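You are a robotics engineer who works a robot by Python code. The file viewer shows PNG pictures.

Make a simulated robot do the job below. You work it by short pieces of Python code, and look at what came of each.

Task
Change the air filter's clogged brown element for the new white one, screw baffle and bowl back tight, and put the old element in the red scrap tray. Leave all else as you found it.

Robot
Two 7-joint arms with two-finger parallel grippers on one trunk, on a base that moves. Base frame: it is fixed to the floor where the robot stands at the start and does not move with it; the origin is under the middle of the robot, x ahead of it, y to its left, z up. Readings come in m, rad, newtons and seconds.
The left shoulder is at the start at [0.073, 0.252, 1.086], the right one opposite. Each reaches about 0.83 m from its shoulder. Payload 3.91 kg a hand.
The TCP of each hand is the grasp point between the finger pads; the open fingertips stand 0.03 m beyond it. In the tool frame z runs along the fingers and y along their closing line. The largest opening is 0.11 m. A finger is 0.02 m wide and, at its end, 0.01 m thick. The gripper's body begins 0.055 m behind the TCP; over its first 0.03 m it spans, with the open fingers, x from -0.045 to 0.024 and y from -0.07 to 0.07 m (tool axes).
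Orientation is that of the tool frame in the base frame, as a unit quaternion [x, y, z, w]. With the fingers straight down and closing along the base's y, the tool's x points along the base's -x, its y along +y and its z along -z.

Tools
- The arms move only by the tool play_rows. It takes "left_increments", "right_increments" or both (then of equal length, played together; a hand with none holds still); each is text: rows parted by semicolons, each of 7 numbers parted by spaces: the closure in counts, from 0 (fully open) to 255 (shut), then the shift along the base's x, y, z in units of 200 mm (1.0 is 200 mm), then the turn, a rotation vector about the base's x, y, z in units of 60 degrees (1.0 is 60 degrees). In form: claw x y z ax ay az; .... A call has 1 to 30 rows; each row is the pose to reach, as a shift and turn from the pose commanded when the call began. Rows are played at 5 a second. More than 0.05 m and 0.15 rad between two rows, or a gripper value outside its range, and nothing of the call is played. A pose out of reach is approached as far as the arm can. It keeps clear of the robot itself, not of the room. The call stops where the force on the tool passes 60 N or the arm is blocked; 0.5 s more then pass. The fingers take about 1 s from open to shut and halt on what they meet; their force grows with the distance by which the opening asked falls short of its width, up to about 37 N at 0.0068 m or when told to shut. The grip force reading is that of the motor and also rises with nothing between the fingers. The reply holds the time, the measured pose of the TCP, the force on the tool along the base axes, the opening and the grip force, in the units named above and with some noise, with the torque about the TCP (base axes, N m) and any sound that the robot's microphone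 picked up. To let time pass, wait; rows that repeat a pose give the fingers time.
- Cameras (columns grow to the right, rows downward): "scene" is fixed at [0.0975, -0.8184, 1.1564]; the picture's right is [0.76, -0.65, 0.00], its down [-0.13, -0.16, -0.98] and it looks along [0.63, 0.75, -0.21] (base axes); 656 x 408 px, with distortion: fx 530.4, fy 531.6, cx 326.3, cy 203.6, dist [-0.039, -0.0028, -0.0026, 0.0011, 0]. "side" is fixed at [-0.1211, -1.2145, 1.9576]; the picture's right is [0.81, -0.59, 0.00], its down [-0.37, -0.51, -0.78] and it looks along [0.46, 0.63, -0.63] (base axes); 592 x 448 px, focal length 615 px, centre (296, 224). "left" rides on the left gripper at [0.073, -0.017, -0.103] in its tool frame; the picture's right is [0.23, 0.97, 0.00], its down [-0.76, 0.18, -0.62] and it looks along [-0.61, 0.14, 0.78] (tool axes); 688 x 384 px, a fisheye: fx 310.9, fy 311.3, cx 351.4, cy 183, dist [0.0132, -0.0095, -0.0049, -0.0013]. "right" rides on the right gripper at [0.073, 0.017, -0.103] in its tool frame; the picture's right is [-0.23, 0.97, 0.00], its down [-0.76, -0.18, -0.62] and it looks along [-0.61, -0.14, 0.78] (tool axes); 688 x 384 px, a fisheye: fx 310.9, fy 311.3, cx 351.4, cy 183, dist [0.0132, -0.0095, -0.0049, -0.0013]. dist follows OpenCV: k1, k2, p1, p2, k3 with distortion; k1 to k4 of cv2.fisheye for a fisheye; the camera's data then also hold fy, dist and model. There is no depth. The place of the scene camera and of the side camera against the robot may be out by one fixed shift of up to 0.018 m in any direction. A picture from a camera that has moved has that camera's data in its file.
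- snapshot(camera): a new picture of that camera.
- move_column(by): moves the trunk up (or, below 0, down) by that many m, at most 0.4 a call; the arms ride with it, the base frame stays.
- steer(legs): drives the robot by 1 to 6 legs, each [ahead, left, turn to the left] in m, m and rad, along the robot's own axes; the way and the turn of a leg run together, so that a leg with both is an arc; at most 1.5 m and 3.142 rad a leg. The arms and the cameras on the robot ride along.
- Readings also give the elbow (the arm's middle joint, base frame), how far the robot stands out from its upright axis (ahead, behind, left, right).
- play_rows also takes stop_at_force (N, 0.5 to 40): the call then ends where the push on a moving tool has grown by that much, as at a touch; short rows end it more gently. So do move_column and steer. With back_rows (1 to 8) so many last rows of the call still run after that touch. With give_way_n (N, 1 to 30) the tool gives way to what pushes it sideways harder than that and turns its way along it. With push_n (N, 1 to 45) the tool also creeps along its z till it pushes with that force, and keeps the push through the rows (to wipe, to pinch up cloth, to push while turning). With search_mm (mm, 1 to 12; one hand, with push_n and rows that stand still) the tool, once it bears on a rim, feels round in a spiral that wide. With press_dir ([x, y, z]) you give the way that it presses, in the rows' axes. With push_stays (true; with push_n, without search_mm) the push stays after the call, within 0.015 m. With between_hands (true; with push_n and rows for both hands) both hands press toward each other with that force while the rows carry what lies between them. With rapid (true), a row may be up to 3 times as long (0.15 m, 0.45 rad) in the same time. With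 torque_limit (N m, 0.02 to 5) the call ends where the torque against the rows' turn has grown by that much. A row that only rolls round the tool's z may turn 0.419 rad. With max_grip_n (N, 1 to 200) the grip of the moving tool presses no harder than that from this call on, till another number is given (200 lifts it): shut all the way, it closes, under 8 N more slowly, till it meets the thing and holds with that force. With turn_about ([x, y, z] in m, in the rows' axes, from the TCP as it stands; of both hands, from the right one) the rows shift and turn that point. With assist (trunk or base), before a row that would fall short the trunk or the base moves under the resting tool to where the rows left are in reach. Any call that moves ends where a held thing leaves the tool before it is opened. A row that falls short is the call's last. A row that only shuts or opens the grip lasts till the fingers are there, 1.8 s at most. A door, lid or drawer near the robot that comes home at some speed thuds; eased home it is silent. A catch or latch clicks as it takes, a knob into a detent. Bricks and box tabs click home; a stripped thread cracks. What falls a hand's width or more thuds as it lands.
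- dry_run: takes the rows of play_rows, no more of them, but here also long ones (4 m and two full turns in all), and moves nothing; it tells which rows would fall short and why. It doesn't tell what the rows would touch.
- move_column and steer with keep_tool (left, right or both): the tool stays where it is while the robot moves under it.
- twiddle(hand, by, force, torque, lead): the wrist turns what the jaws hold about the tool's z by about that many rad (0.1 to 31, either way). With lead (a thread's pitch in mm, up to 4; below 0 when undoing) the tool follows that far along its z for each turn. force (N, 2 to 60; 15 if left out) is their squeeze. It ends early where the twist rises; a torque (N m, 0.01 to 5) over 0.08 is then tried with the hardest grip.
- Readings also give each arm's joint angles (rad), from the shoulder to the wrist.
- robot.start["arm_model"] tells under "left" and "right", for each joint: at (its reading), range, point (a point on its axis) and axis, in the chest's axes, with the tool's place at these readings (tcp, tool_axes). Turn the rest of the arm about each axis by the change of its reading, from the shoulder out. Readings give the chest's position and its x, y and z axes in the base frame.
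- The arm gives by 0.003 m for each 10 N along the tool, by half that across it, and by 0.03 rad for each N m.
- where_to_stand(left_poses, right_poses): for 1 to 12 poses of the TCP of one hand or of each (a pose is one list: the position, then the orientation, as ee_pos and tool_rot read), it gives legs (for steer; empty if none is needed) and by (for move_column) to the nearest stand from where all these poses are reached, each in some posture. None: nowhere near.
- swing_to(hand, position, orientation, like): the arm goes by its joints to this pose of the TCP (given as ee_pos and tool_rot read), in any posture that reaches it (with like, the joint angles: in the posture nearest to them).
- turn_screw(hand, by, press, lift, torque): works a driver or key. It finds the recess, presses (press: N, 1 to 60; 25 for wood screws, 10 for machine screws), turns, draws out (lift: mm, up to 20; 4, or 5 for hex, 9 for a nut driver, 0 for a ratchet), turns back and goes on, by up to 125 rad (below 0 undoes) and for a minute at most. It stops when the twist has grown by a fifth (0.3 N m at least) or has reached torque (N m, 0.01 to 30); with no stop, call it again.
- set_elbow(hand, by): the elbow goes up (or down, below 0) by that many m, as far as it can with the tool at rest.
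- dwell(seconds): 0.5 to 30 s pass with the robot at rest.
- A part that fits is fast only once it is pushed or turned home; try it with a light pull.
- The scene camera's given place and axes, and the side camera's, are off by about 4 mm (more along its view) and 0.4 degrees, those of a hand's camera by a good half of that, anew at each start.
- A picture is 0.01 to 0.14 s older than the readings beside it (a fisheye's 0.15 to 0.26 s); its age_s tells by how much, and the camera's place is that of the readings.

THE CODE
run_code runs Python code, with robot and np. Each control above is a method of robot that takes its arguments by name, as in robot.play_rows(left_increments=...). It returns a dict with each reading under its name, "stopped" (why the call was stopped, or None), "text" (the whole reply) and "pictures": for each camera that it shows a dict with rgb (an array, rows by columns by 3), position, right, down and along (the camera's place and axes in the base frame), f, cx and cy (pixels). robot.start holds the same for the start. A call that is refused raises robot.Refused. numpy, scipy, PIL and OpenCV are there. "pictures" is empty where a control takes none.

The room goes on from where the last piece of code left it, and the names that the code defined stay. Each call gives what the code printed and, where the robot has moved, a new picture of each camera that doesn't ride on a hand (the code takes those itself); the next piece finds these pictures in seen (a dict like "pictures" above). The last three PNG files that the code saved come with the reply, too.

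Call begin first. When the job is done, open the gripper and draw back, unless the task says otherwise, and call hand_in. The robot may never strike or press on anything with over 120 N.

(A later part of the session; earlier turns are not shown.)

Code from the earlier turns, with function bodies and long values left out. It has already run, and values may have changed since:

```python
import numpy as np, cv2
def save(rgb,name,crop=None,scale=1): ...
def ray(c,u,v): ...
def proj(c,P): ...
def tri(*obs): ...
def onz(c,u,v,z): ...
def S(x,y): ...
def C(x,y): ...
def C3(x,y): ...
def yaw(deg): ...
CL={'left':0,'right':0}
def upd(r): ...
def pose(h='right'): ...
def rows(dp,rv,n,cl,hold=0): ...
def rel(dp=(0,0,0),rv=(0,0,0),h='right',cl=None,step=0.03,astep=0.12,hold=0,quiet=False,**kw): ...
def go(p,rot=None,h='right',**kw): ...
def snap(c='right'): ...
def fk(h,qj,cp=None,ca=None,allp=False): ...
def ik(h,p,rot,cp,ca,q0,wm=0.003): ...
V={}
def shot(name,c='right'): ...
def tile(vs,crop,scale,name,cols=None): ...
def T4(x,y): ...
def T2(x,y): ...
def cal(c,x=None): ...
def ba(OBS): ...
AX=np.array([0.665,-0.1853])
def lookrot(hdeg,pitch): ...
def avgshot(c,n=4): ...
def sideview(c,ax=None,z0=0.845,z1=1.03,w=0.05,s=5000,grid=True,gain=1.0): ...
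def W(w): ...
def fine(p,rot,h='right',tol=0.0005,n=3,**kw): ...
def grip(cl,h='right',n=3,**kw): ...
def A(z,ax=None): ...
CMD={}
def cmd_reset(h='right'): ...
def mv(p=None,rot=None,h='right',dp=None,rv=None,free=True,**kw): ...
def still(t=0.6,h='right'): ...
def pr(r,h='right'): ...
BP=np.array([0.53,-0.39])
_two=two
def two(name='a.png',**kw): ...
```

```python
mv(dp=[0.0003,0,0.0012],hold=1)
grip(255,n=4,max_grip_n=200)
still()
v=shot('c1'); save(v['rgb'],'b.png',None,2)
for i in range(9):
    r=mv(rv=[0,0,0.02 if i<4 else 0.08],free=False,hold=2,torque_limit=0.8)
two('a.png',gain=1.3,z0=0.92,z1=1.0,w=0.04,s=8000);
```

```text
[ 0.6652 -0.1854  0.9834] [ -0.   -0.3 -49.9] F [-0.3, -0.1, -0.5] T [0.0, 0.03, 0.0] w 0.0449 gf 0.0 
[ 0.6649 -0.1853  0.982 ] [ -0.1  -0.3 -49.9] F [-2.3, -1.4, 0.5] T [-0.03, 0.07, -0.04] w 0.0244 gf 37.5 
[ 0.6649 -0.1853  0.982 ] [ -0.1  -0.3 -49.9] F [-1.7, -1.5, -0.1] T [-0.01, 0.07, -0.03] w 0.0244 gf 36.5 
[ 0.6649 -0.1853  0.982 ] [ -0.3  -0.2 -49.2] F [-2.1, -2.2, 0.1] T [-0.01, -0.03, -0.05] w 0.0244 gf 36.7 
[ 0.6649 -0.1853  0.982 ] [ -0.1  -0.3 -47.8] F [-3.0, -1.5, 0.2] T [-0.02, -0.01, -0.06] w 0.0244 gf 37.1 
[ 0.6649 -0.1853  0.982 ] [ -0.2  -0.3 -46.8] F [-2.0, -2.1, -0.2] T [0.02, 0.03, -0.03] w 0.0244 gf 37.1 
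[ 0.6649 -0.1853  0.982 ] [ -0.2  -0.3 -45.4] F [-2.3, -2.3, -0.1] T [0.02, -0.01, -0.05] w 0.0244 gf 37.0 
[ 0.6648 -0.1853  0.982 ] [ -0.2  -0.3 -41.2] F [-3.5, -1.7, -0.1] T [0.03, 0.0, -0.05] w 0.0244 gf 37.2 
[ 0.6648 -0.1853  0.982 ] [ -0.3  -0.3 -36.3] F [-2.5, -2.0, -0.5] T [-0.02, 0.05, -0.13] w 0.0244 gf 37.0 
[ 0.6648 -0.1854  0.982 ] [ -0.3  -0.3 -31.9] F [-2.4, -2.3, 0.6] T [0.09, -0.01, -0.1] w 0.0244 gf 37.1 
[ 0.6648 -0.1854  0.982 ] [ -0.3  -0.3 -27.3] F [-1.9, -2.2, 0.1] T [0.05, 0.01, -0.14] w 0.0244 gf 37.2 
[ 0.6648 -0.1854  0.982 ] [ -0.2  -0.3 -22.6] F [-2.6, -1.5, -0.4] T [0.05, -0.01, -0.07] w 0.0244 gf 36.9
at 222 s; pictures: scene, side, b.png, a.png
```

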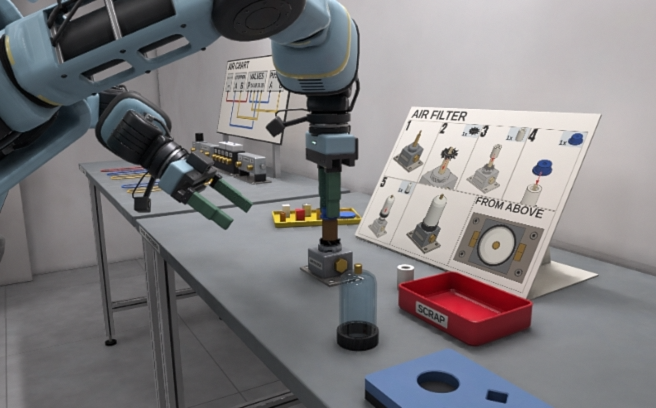

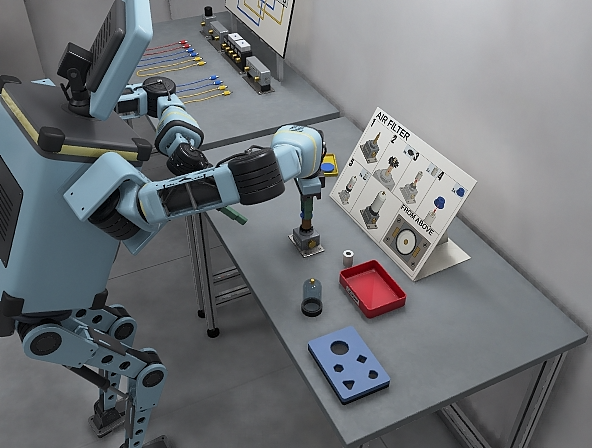

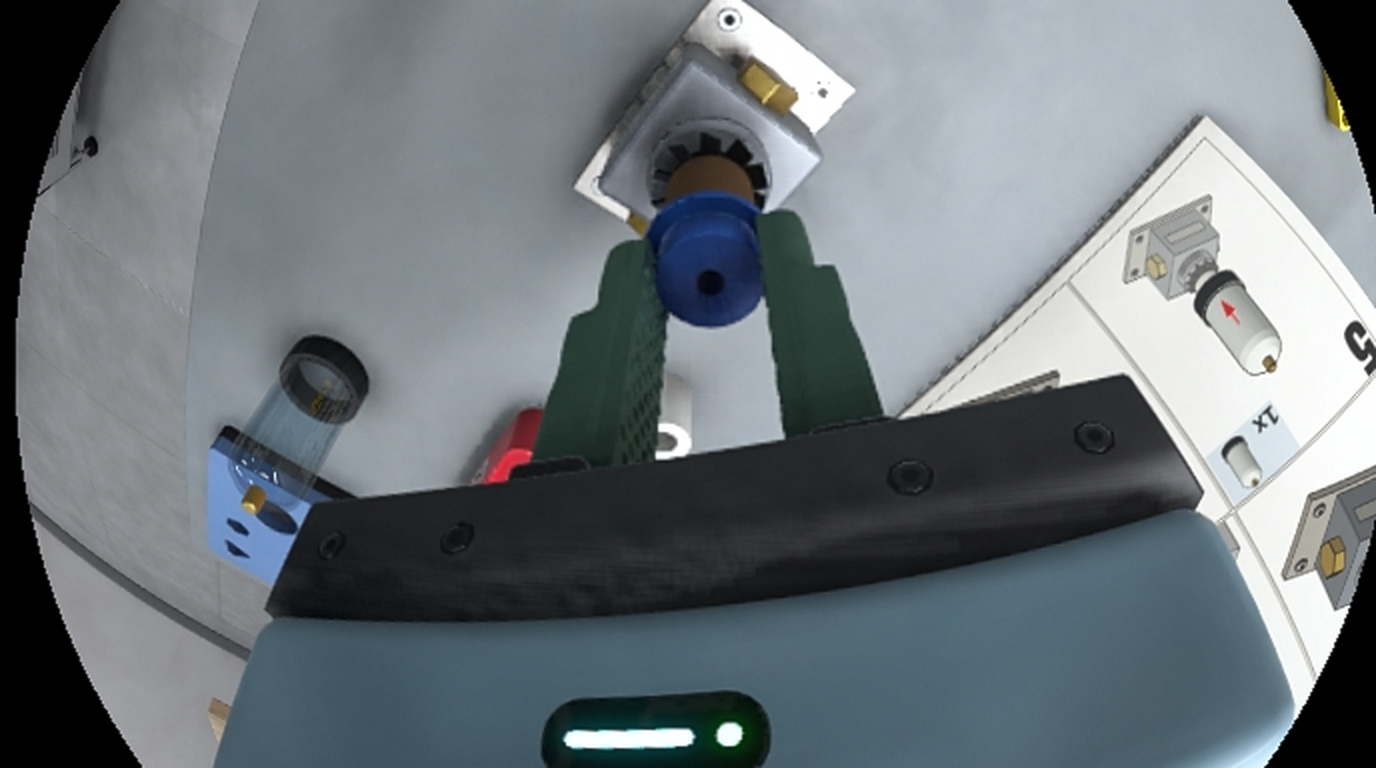

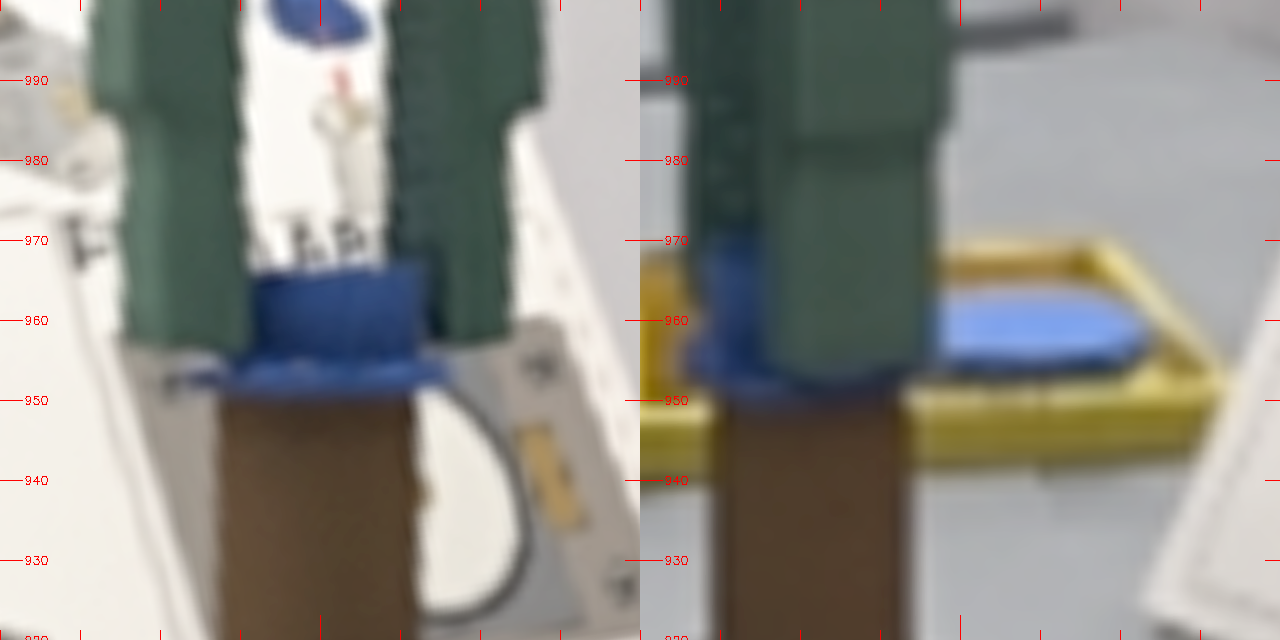

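```python
mv(dp=[-0.0004,-0.0003,0],free=False,hold=2)
for i in range(4):
    r=mv(dp=[0,0,0.001*0.4/(2*np.pi)],rv=[0,0,0.4],free=False,hold=2,torque_limit=0.5)
r=upd(robot.twiddle(hand='right',by=-9.4,force=12,lead=-1.0)); pr(r); cmd_reset()
two('a.png',gain=1.3,z0=0.92,z1=1.0,w=0.04,s=8000);
```

```text
[ 0.6648 -0.1854  0.982 ] [ -0.2  -0.2 -22.4] F [-1.7, -2.0, 0.2] T [0.03, -0.02, -0.03] w 0.0244 gf 37.0 
[ 0.6647 -0.1856  0.9821] [-0.1 -0.1  0.2] F [-0.8, -3.5, -0.1] T [0.02, -0.02, -0.07] w 0.0244 gf 36.8 
[ 0.6647 -0.1857  0.9821] [-0.2 -0.2 23.4] F [-2.7, -2.0, -0.3] T [0.04, 0.02, -0.04] w 0.0244 gf 36.9 
[ 0.6648 -0.1858  0.9822] [-0.3 -0.  46.4] F [-2.7, -1.1, -0.1] T [0.02, -0.01, 0.04] w 0.0244 gf 37.2 
[ 0.6645 -0.186   0.9832] [-0.2 -0.  69.2] F [-2.3, -1.5, -0.1] T [-0.01, -0.09, -0.02] w 0.0244 gf 36.9 
[ 0.6647 -0.1865  0.9859] [-0.  -0.7 68.2] F [0.3, -0.7, -0.3] T [0.02, 0.01, 0.04] w 0.0391 gf 0.1 ['fingers rolled: -9.407', 'strokes: 5']
at 274 s; pictures: scene, side, a.png
```

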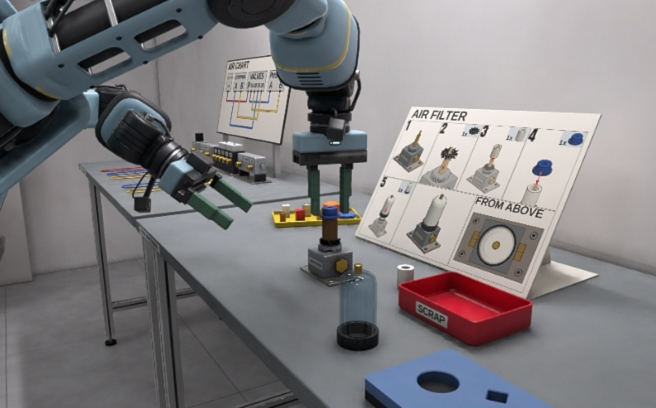

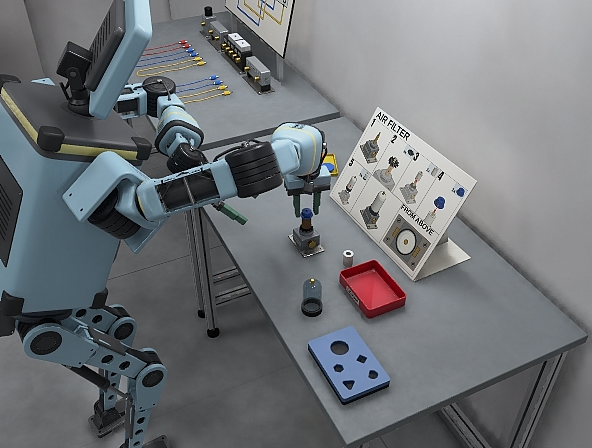

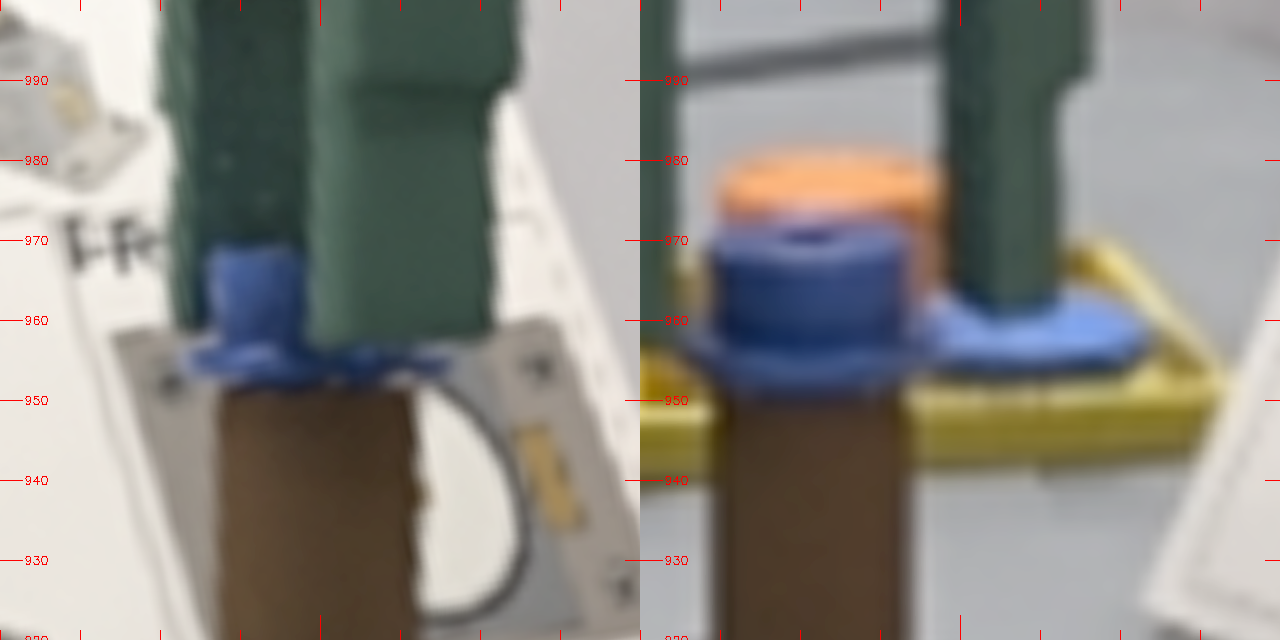

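```python
r=upd(robot.twiddle(hand='right',by=-25,force=12,lead=-1.0)); pr(r); cmd_reset()
two('a.png',gain=1.3,z0=0.92,z1=1.0,w=0.04,s=8000);
v=shot('c2'); save(v['rgb'],'b.png',None,2)
```

```text
[ 0.6659 -0.1858  0.9916] [-6.000e-01 -1.000e-01 -1.711e+02] F [0.9, 0.3, 0.1] T [0.01, 0.03, -0.01] w 0.0247 gf 10.9 ['fingers rolled: -14.661', 'strokes: 6', 'stopped: it has come off its thread and is still held']
at 334 s; pictures: scene, side, a.png, b.png
```

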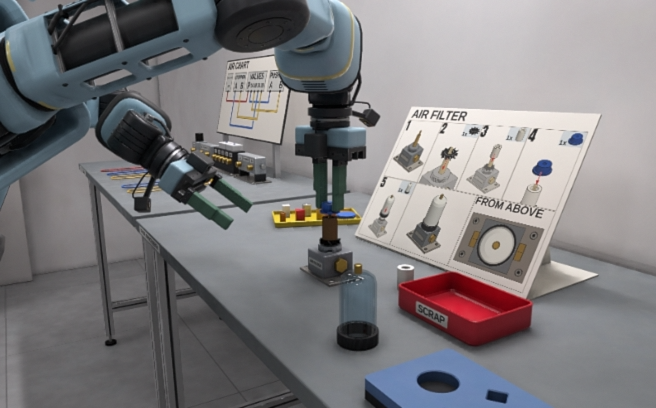

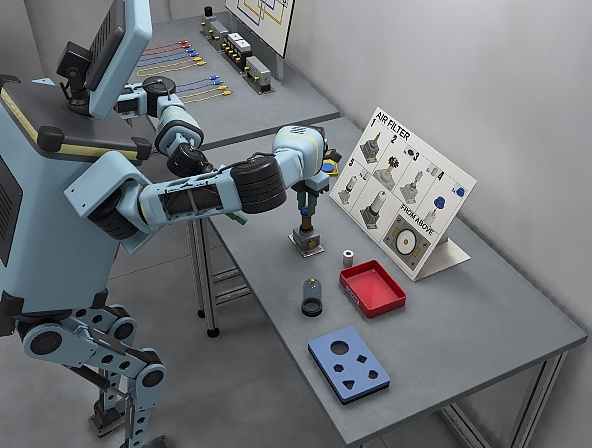

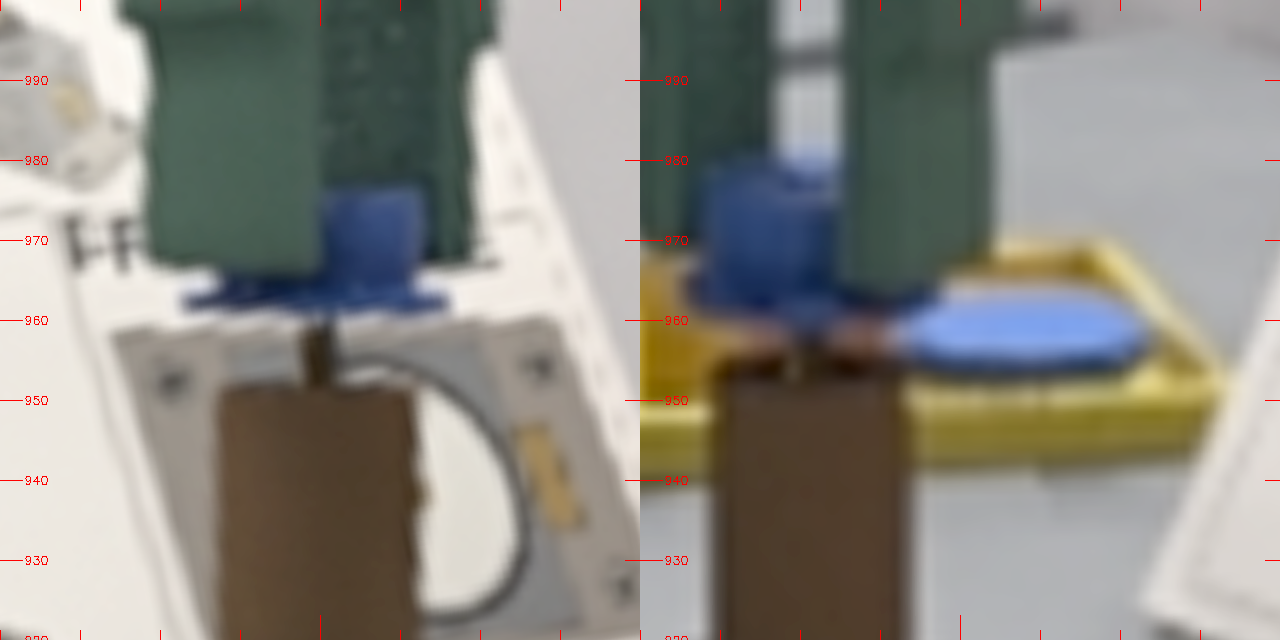

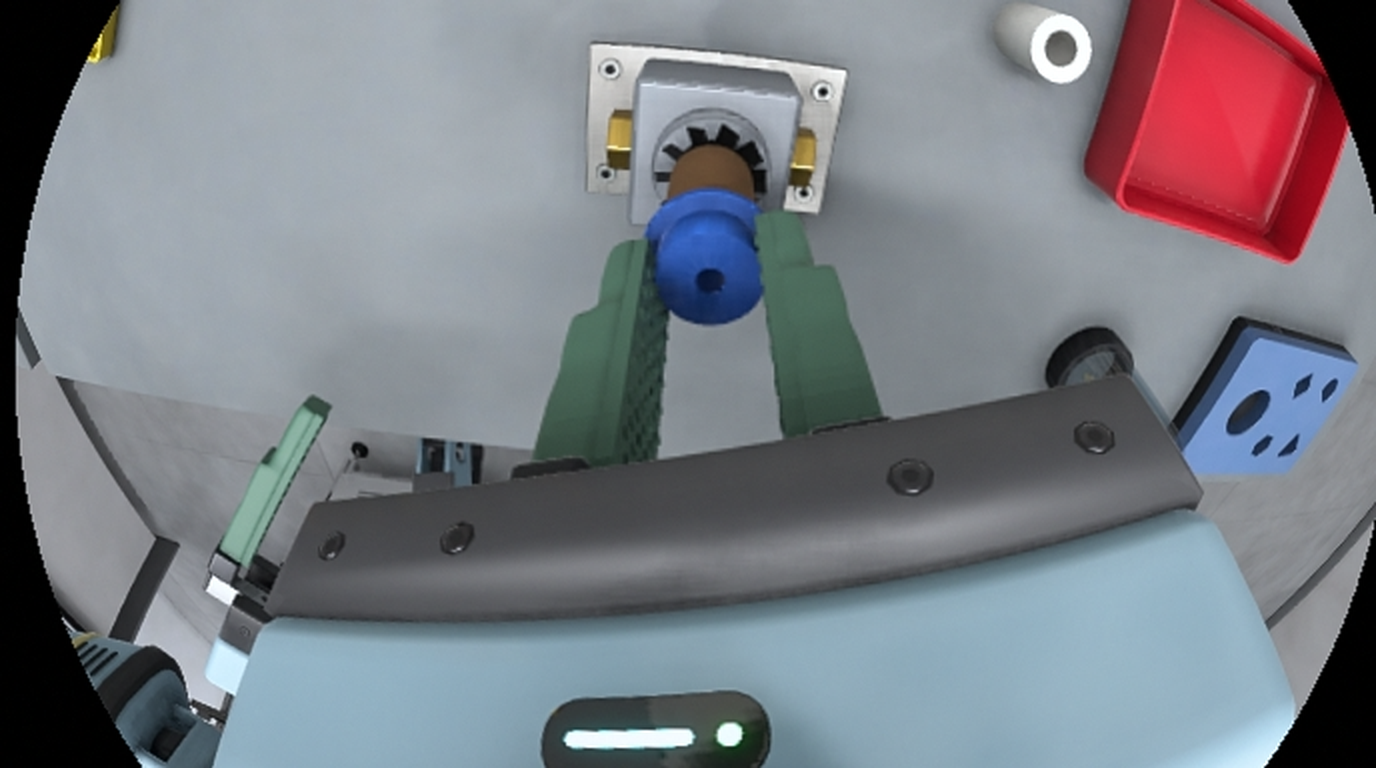

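```python
CL['right']=255
mv(dp=[0,0,0.04],step=0.004,stop_at_force=5,max_grip_n=15)
REF1=two('a.png',gain=1.3,z0=0.89,z1=0.98,w=0.04,s=8000);
FP=np.array([0.565,-0.275])
mv(A(1.04,(AX+FP)/2),rv=[0,0,-np.radians(95)],astep=0.12)
mv(A(1.03,FP),rv=[0,0,-np.radians(93.9)],astep=0.12)
mv(A(0.897,FP),step=0.02,hold=1)
mv(dp=[0,0,-0.02],step=0.001,stop_at_force=3)
still()
v=shot('baf_park'); save(v['rgb'],'b.png',None,2)
```

```text
[ 0.6645 -0.1852  1.033 ] [-7.000e-01 -1.000e-01 -1.711e+02] F [0.0, -0.6, 0.0] T [0.02, 0.01, 0.01] w 0.024 gf 16.5 
[ 0.6145 -0.2308  1.0404] [-0.6  0.  94. ] F [0.3, 0.5, -0.4] T [-0.01, -0.01, -0.04] w 0.024 gf 16.2 
[ 0.565  -0.2758  1.0305] [-0.6 -0.1  0. ] F [-0.5, -0.4, -0.6] T [0.0, 0.02, -0.02] w 0.024 gf 16.3 
[ 0.5643 -0.2732  0.8971] [-0.6 -0.1  0. ] F [-0.4, 0.1, 0.1] T [0.01, 0.0, -0.02] w 0.024 gf 16.2 
[ 0.5652 -0.2746  0.8846] [-0.6 -0.1  0. ] F [0.6, 0.3, 0.1] T [0.04, 0.01, -0.01] w 0.024 gf 16.1 ["stopped in row 15 (right hand): the force on the tool changed by as much as was asked; the commanded pose now lies on the row's line, as far along as the tool got"]
[ 0.5652 -0.2746  0.8846] [-0.6 -0.1  0. ] F [-0.7, -1.0, 0.1] T [0.06, -0.01, -0.01] w 0.024 gf 16.0
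at 351 s; pictures: scene, side, a.png, b.png
```

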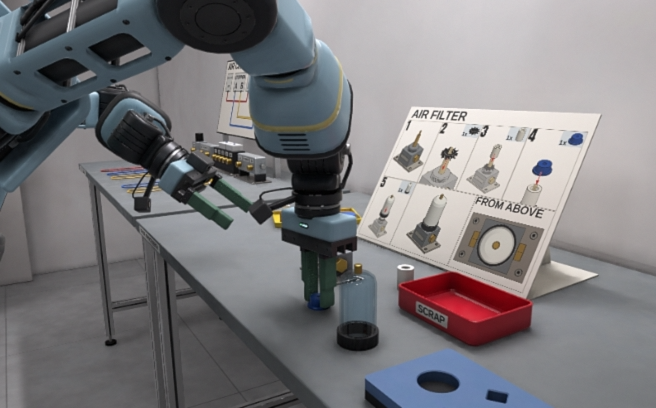

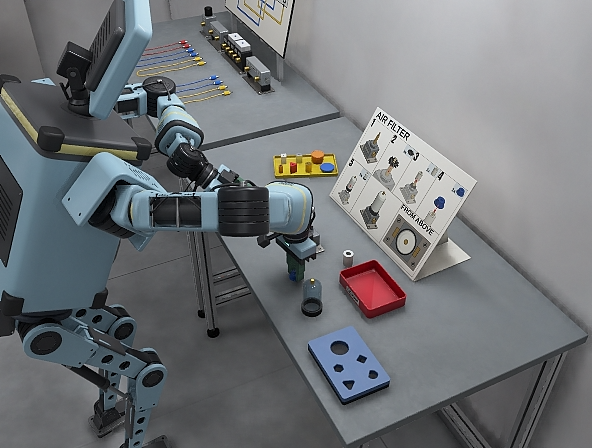

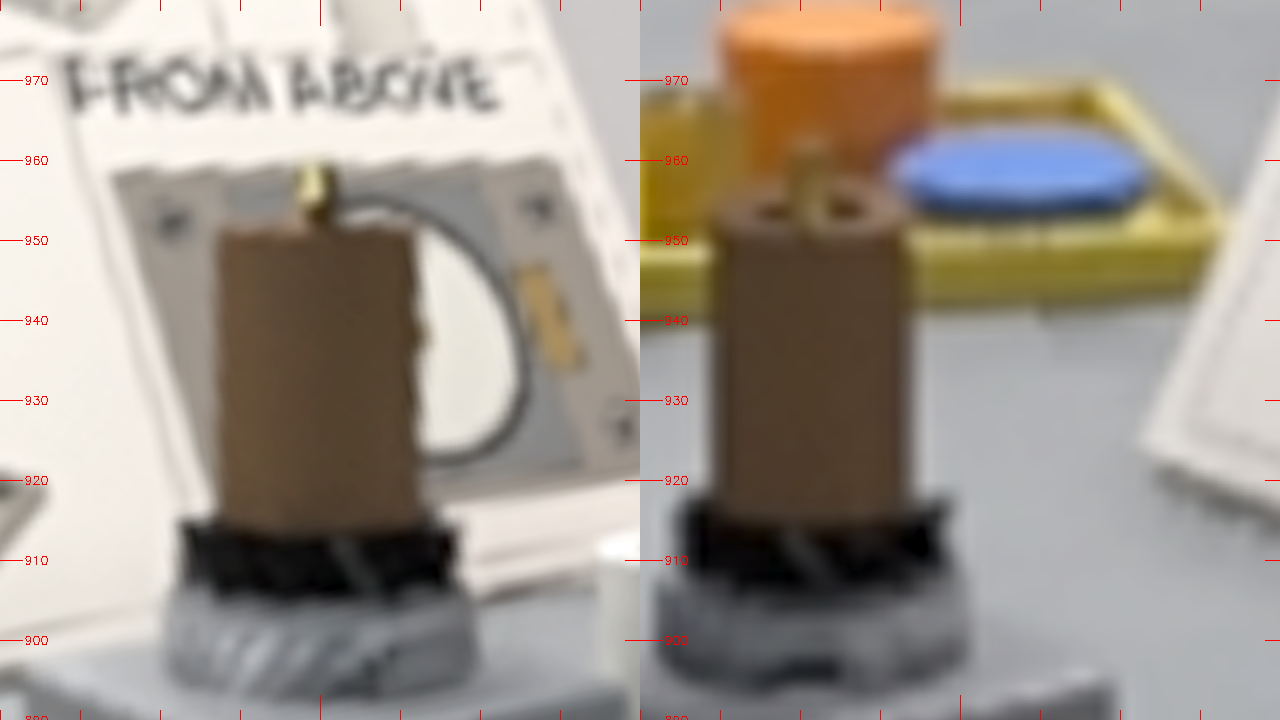

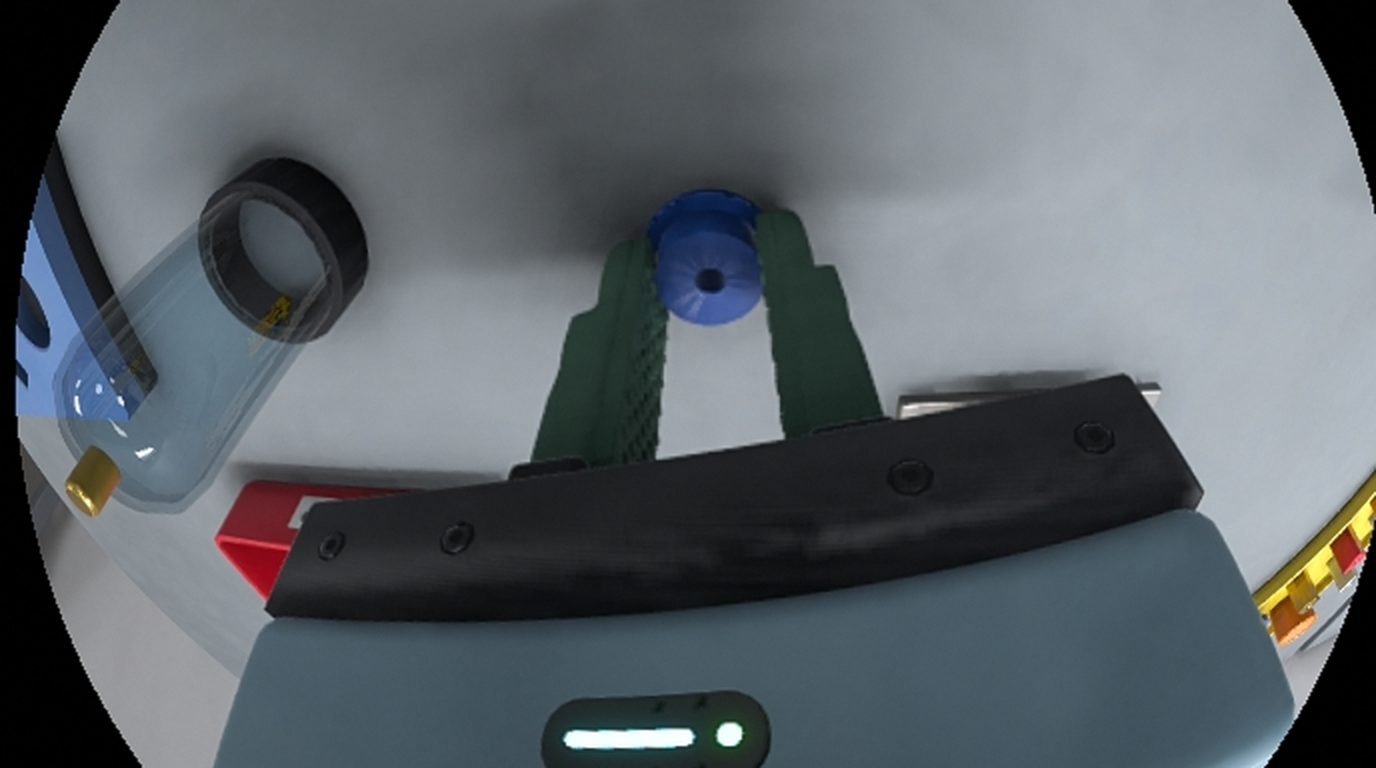

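```python
BAF_POSE=pose()
grip(W(0.04),n=3)
v=shot('baf_rel')
mv(dp=[0,0,0.13],step=0.02)
AX=np.array([0.6648,-0.1855])
mv(A(1.02),yaw(-48),cl=W(0.045),hold=1)
mv(A(1.0),yaw(-48),hold=1)
v=shot('d0')
mv(A(0.97),yaw(-48),step=0.01,hold=1)
mv(A(0.956),yaw(-48),step=0.01,hold=1)
grip(255,n=4,max_grip_n=12)
still()
v=shot('d1')
mv(dp=[0,0,0.015],step=0.002,stop_at_force=6,free=False)
two('a.png',gain=1.3,z0=0.89,z1=0.98,w=0.04,s=8000);
tile([V['baf_rel'],V['d0'],V['d1']],(280,30,440,220),3,'b.png')
```

```text
[ 0.5652 -0.2746  0.8846] [-0.6 -0.1  0. ] F [0.1, -0.4, 0.5] T [0.0, 0.03, -0.01] w 0.0402 gf 0.2 
[ 0.5635 -0.2753  1.015 ] [-0.6 -0.1  0. ] F [0.9, -0.2, 0.2] T [0.01, 0.0, 0.03] w 0.0402 gf 0.0 
[ 0.6658 -0.1847  1.0201] [  0.3   0.2 -48.1] F [0.2, 0.2, 0.2] T [0.02, 0.01, -0.02] w 0.0449 gf 0.1 
[ 0.6654 -0.1835  1.0006] [  0.3   0.2 -47.9] F [-0.3, 0.1, -0.8] T [0.01, -0.01, -0.01] w 0.0449 gf 0.0 
[ 0.6648 -0.1862  0.9703] [ -0.2   0.2 -47.9] F [0.0, -0.2, 0.1] T [-0.01, 0.03, 0.01] w 0.0449 gf 0.1 
[ 0.6652 -0.1871  0.9563] [ -0.2   0.2 -47.9] F [0.7, 0.1, 0.8] T [-0.02, 0.0, -0.01] w 0.0449 gf 0.0 
[ 0.6653 -0.1871  0.9561] [ -0.2   0.2 -47.9] F [-0.1, 0.8, -0.3] T [0.0, -0.01, 0.02] w 0.0249 gf 9.2 
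[ 0.6653 -0.1871  0.9561] [ -0.2   0.2 -47.9] F [0.3, 0.0, 0.2] T [-0.01, 0.02, 0.01] w 0.0249 gf 9.6 
[ 0.6635 -0.1854  0.9713] [ -0.2   0.2 -47.9] F [-0.2, 0.1, 0.5] T [0.03, 0.04, 0.01] w 0.0249 gf 9.9
at 367 s; pictures: scene, side, a.png, b.png
```

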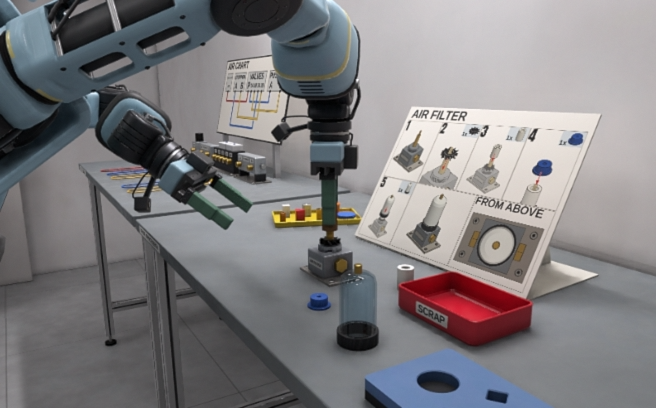

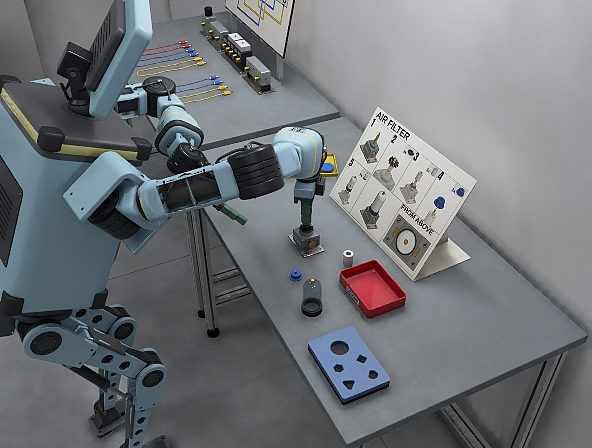

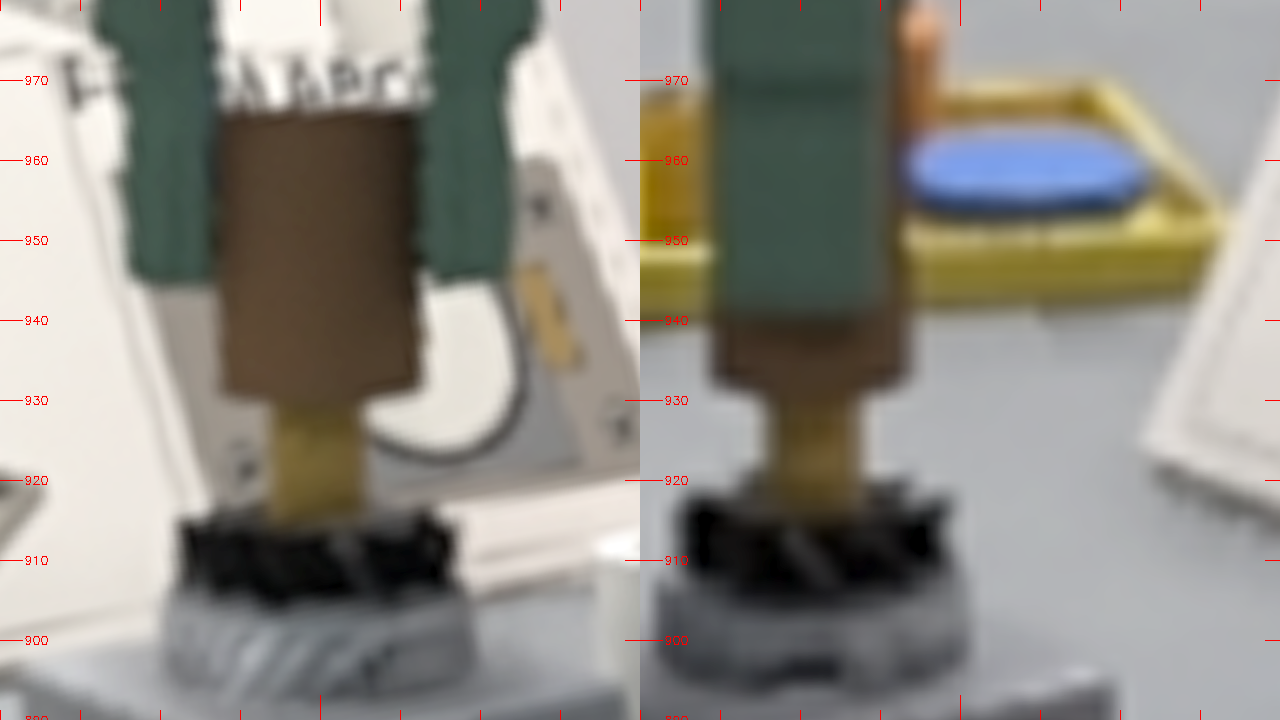

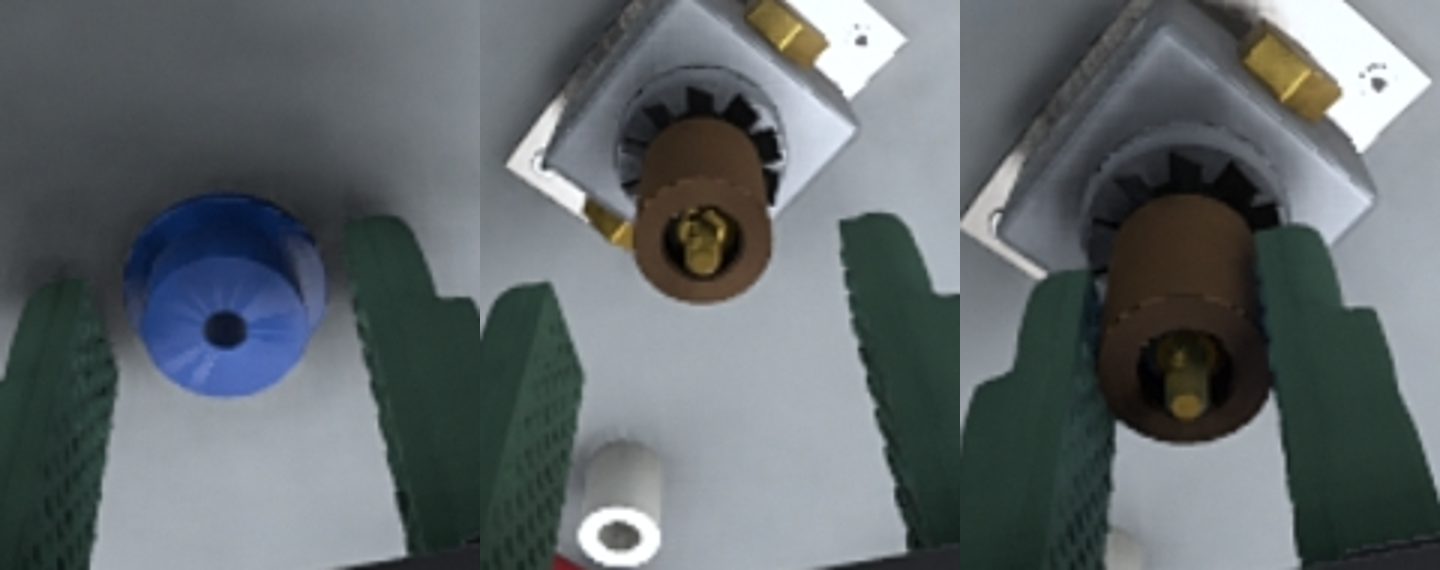

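```python
mv(dp=[0,0,0.055],step=0.004,stop_at_force=6)
REF2=two('a.png',gain=1.3,z0=0.89,z1=0.98,w=0.04,s=8000);
c=cal(V['v2'])
print([onz(c,*T2(*uv),0.886) for uv in [(234,243),(415,207),(293,365)]])
TP=np.array([0.685,-0.436])
mv(A(1.03,TP),yaw(-9),step=0.025,hold=1)
v=shot('e0'); save(v['rgb'],'b.png',None,2)
```

```text
[ 0.6668 -0.1868  1.0264] [ -0.2   0.2 -47.9] F [-0.6, 0.7, -0.4] T [-0.01, 0.01, 0.01] w 0.0249 gf 9.9 
[array([ 0.6265, -0.491 ,  0.886 ]), array([ 0.6468, -0.3477,  0.886 ]), array([ 0.7261, -0.503 ,  0.886 ])]
[ 0.6828 -0.4356  1.0305] [-0.3 -0.3 -8.8] F [1.0, 0.0, 0.0] T [0.0, 0.0, -0.01] w 0.0249 gf 9.9
at 375 s; pictures: scene, side, a.png, b.png
```

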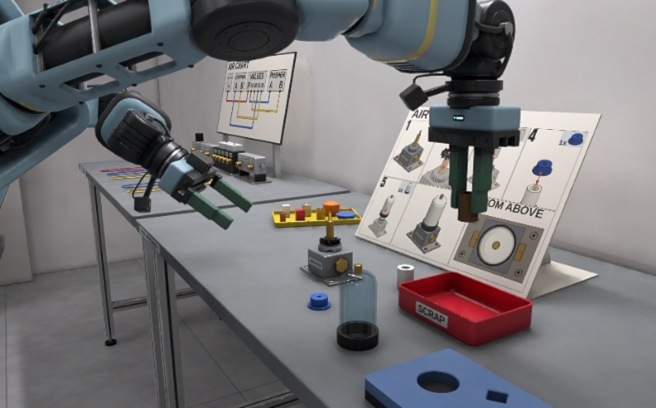

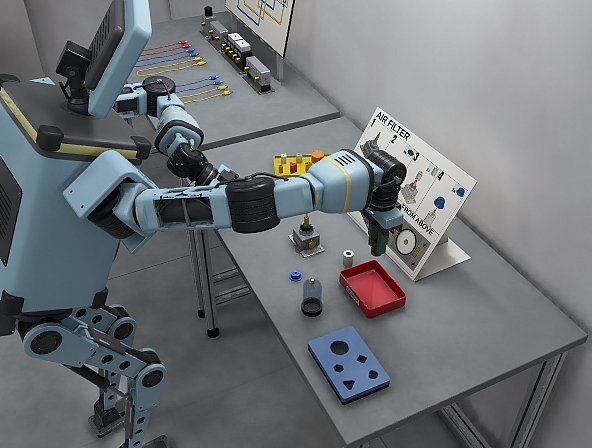

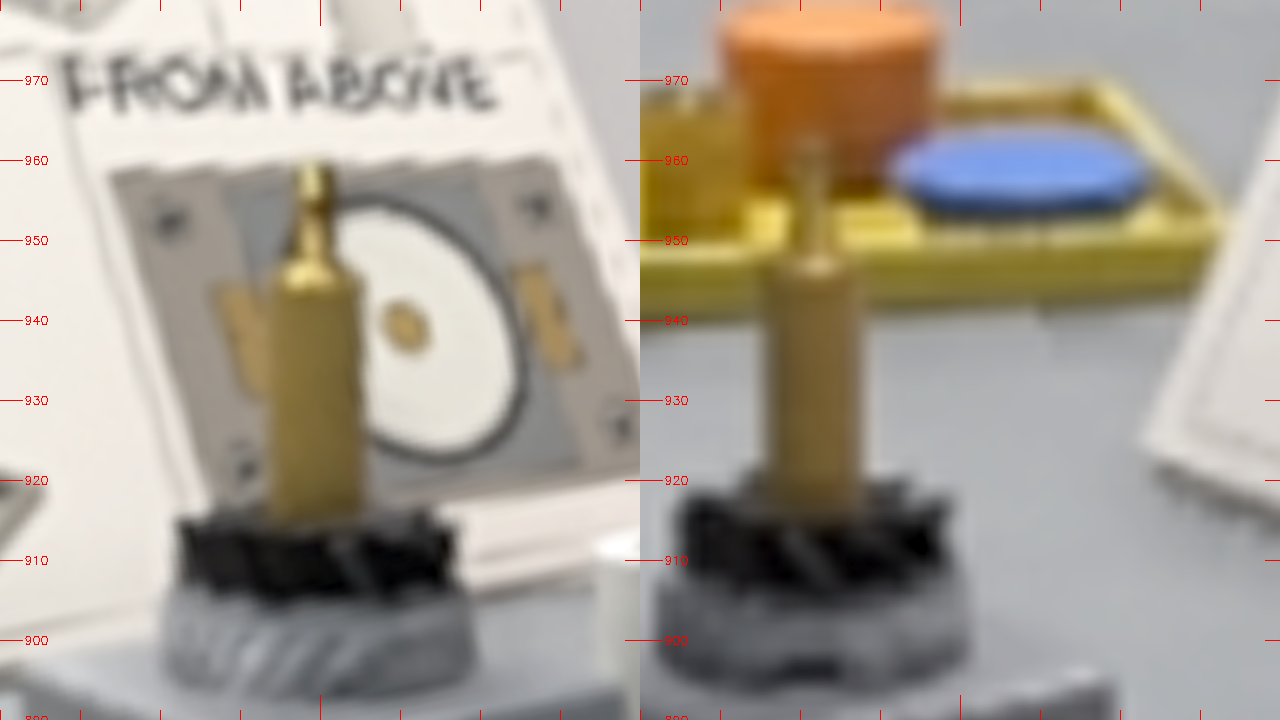

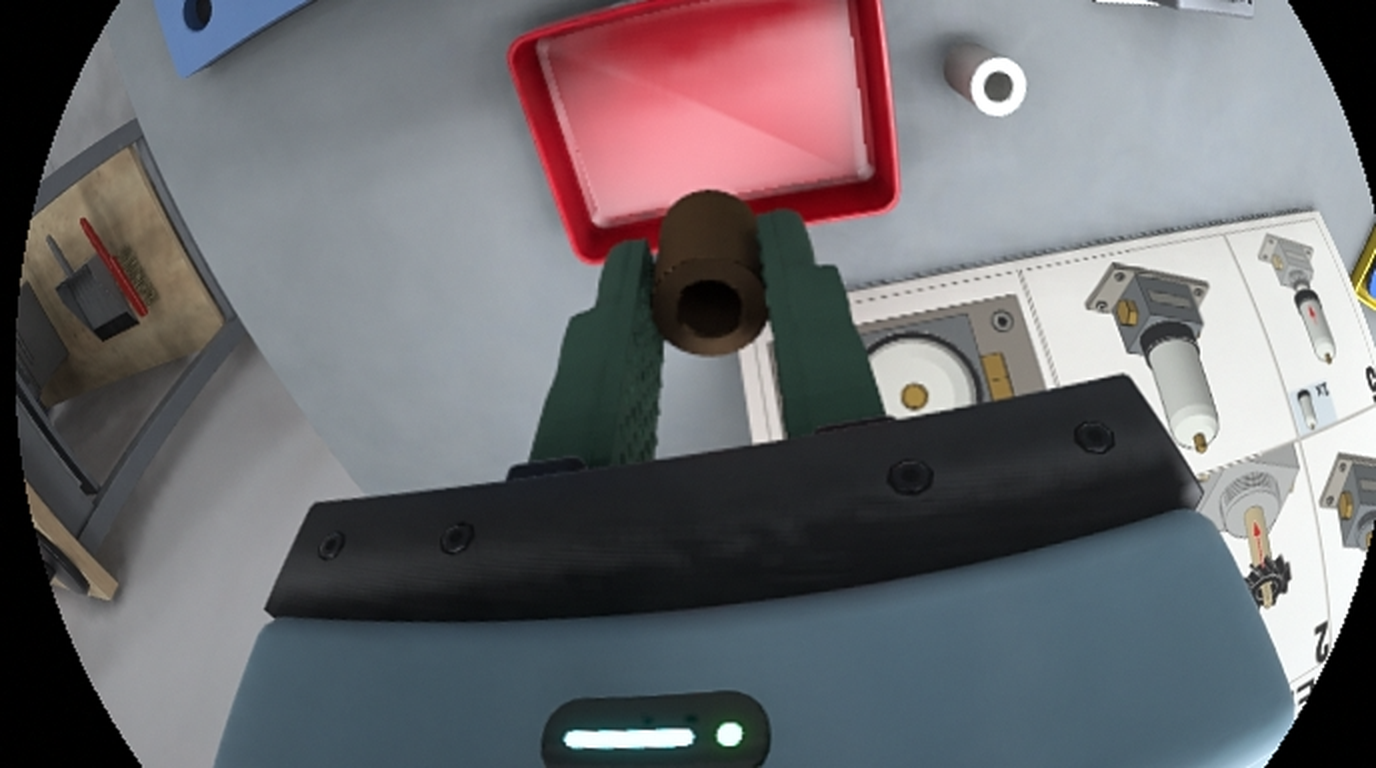

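```python
r=mv(A(0.912,TP),yaw(-9),step=0.015,hold=1); print(r['right_elbow'])
mv(dp=[0,0,-0.022],step=0.0012,stop_at_force=3)
grip(W(0.04),n=3)
mv(dp=[0,0,0.075],step=0.015)
v=shot('e1')
NP=np.array([0.7088,-0.3124])
mv(A(0.975,NP),yaw(80),cl=W(0.045),hold=1)
mv(A(0.935,NP),yaw(80),hold=1)
shot('n0')
mv(A(0.935,NP),yaw(-10),hold=1)
shot('n1')
save(V['e1']['rgb'],'b.png',None,1.5)
tile([V['n0'],V['n1']],(280,10,440,190),4,'a.png',2)
```

```text
[ 0.6847 -0.4357  0.9115] [ 0.1 -0.4 -8.9] F [0.3, -0.5, 0.4] T [0.02, -0.02, 0.03] w 0.0249 gf 10.4 
[0.3911, -0.3976, 1.1884]
[ 0.6845 -0.4353  0.8974] [ 0.1 -0.4 -8.9] F [0.1, 0.3, 0.2] T [0.01, 0.02, 0.0] w 0.0249 gf 10.2 ["stopped in row 15 (right hand): the force on the tool changed by as much as was asked; the commanded pose now lies on the row's line, as far along as the tool got"]
[ 0.6845 -0.4353  0.8974] [ 0.1 -0.4 -8.9] F [0.4, -0.3, 0.9] T [-0.01, -0.01, 0.01] w 0.0402 gf 0.0 
[ 0.6846 -0.4357  0.9737] [ 0.1 -0.4 -8.9] F [0.9, 0.0, -0.2] T [0.0, -0.01, 0.0] w 0.0402 gf 0.0 
[ 0.709  -0.3135  0.9748] [-0.   0.2 80.2] F [0.0, 0.0, -0.4] T [0.03, -0.04, 0.0] w 0.0449 gf 0.1 
[ 0.7089 -0.3131  0.935 ] [ 0.   0.4 79.9] F [-0.1, 0.0, -1.5] T [0.0, 0.04, 0.01] w 0.0449 gf 0.1 
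[ 0.7094 -0.3129  0.9348] [ -0.    0.3 -10. ] F [0.8, 0.3, -0.9] T [-0.01, -0.01, 0.02] w 0.0449 gf 0.1
at 393 s; pictures: scene, side, b.png, a.png
```

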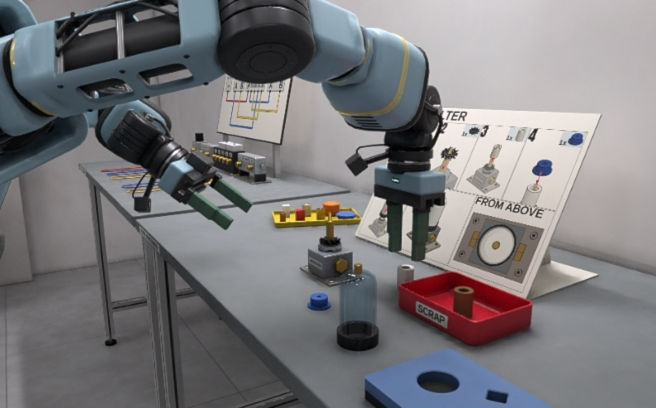

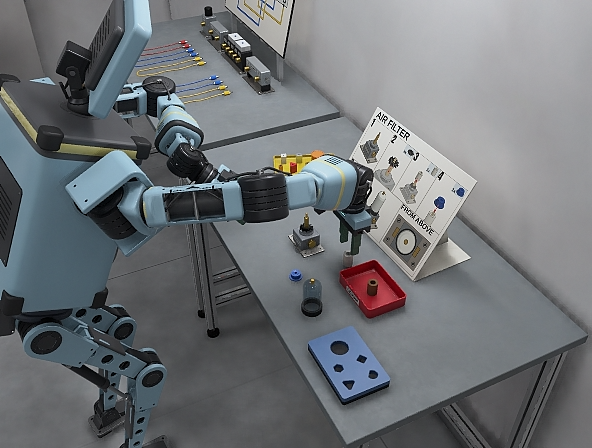

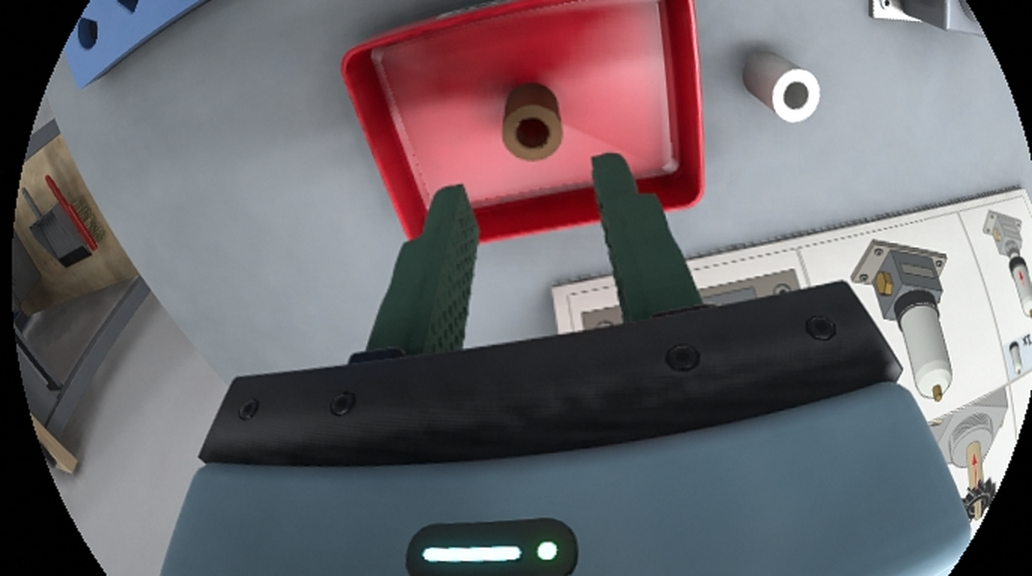

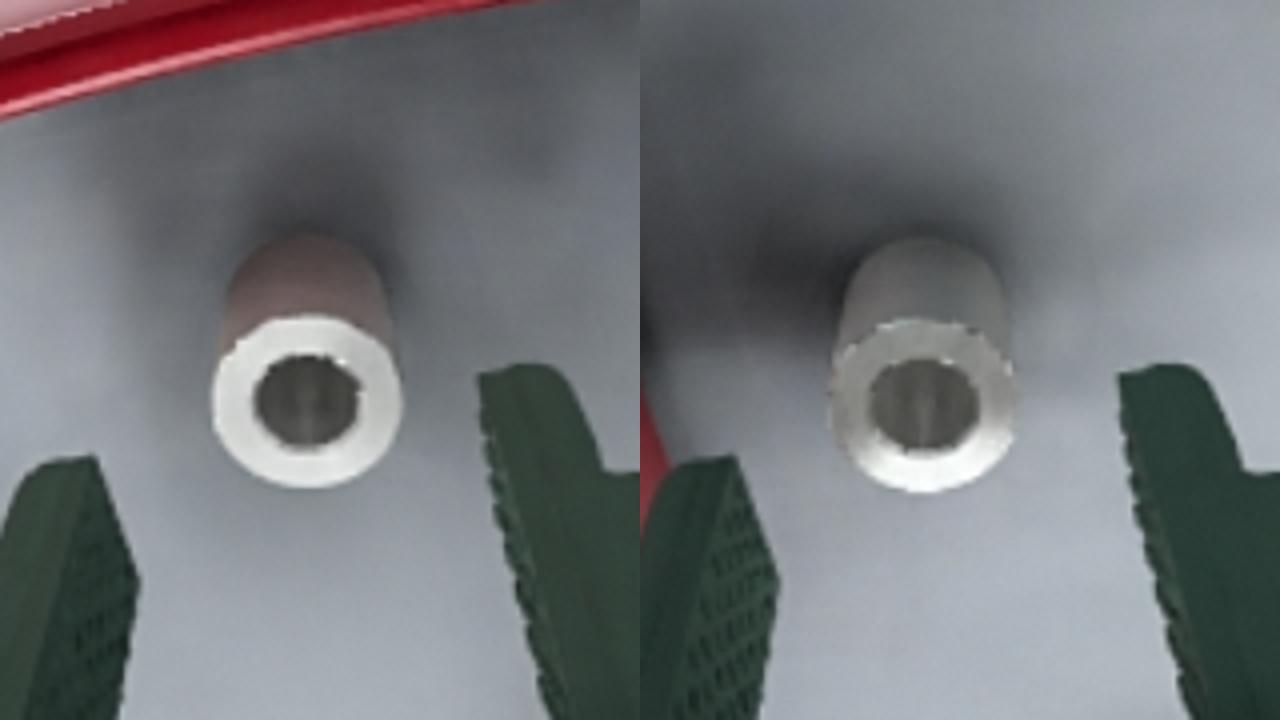

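```python
p0=onz(cal(V['n0']),*T4(307,402),0.885);p1=onz(cal(V['n1']),*T4(284,405),0.885)
print(p0,p1,tri((cal(V['n0']),*T4(307,402)),(cal(V['n1']),*T4(284,405))))
NP=((p0+p1)/2)[:2]
mv(A(0.935,NP),yaw(80),hold=1)
mv(A(0.91,NP),yaw(80),hold=1,step=0.01)
mv(A(0.8945,NP),yaw(80),hold=1,step=0.006)
shot('n2')
tile([V['d1'],V['n2']],(280,40,440,220),4,'a.png',2)
```

```text
[ 0.7071 -0.3148  0.885 ] [ 0.7078 -0.3134  0.885 ] (array([ 0.7079, -0.3139,  0.8836]), [0.0006, 0.0006])
[ 0.7082 -0.3134  0.9359] [-0.   0.2 79.9] F [-0.2, 0.1, -0.9] T [0.01, 0.0, -0.01] w 0.0449 gf 0.1 
[ 0.708  -0.3141  0.9098] [-0.   0.3 79.7] F [0.2, -0.3, -0.4] T [-0.02, 0.01, -0.01] w 0.0449 gf 0.0 
[ 0.7075 -0.3132  0.8934] [-0.   0.3 79.9] F [0.1, -0.4, 0.2] T [-0.01, 0.02, -0.03] w 0.0449 gf 0.1
at 399 s; pictures: scene, side, a.png
```

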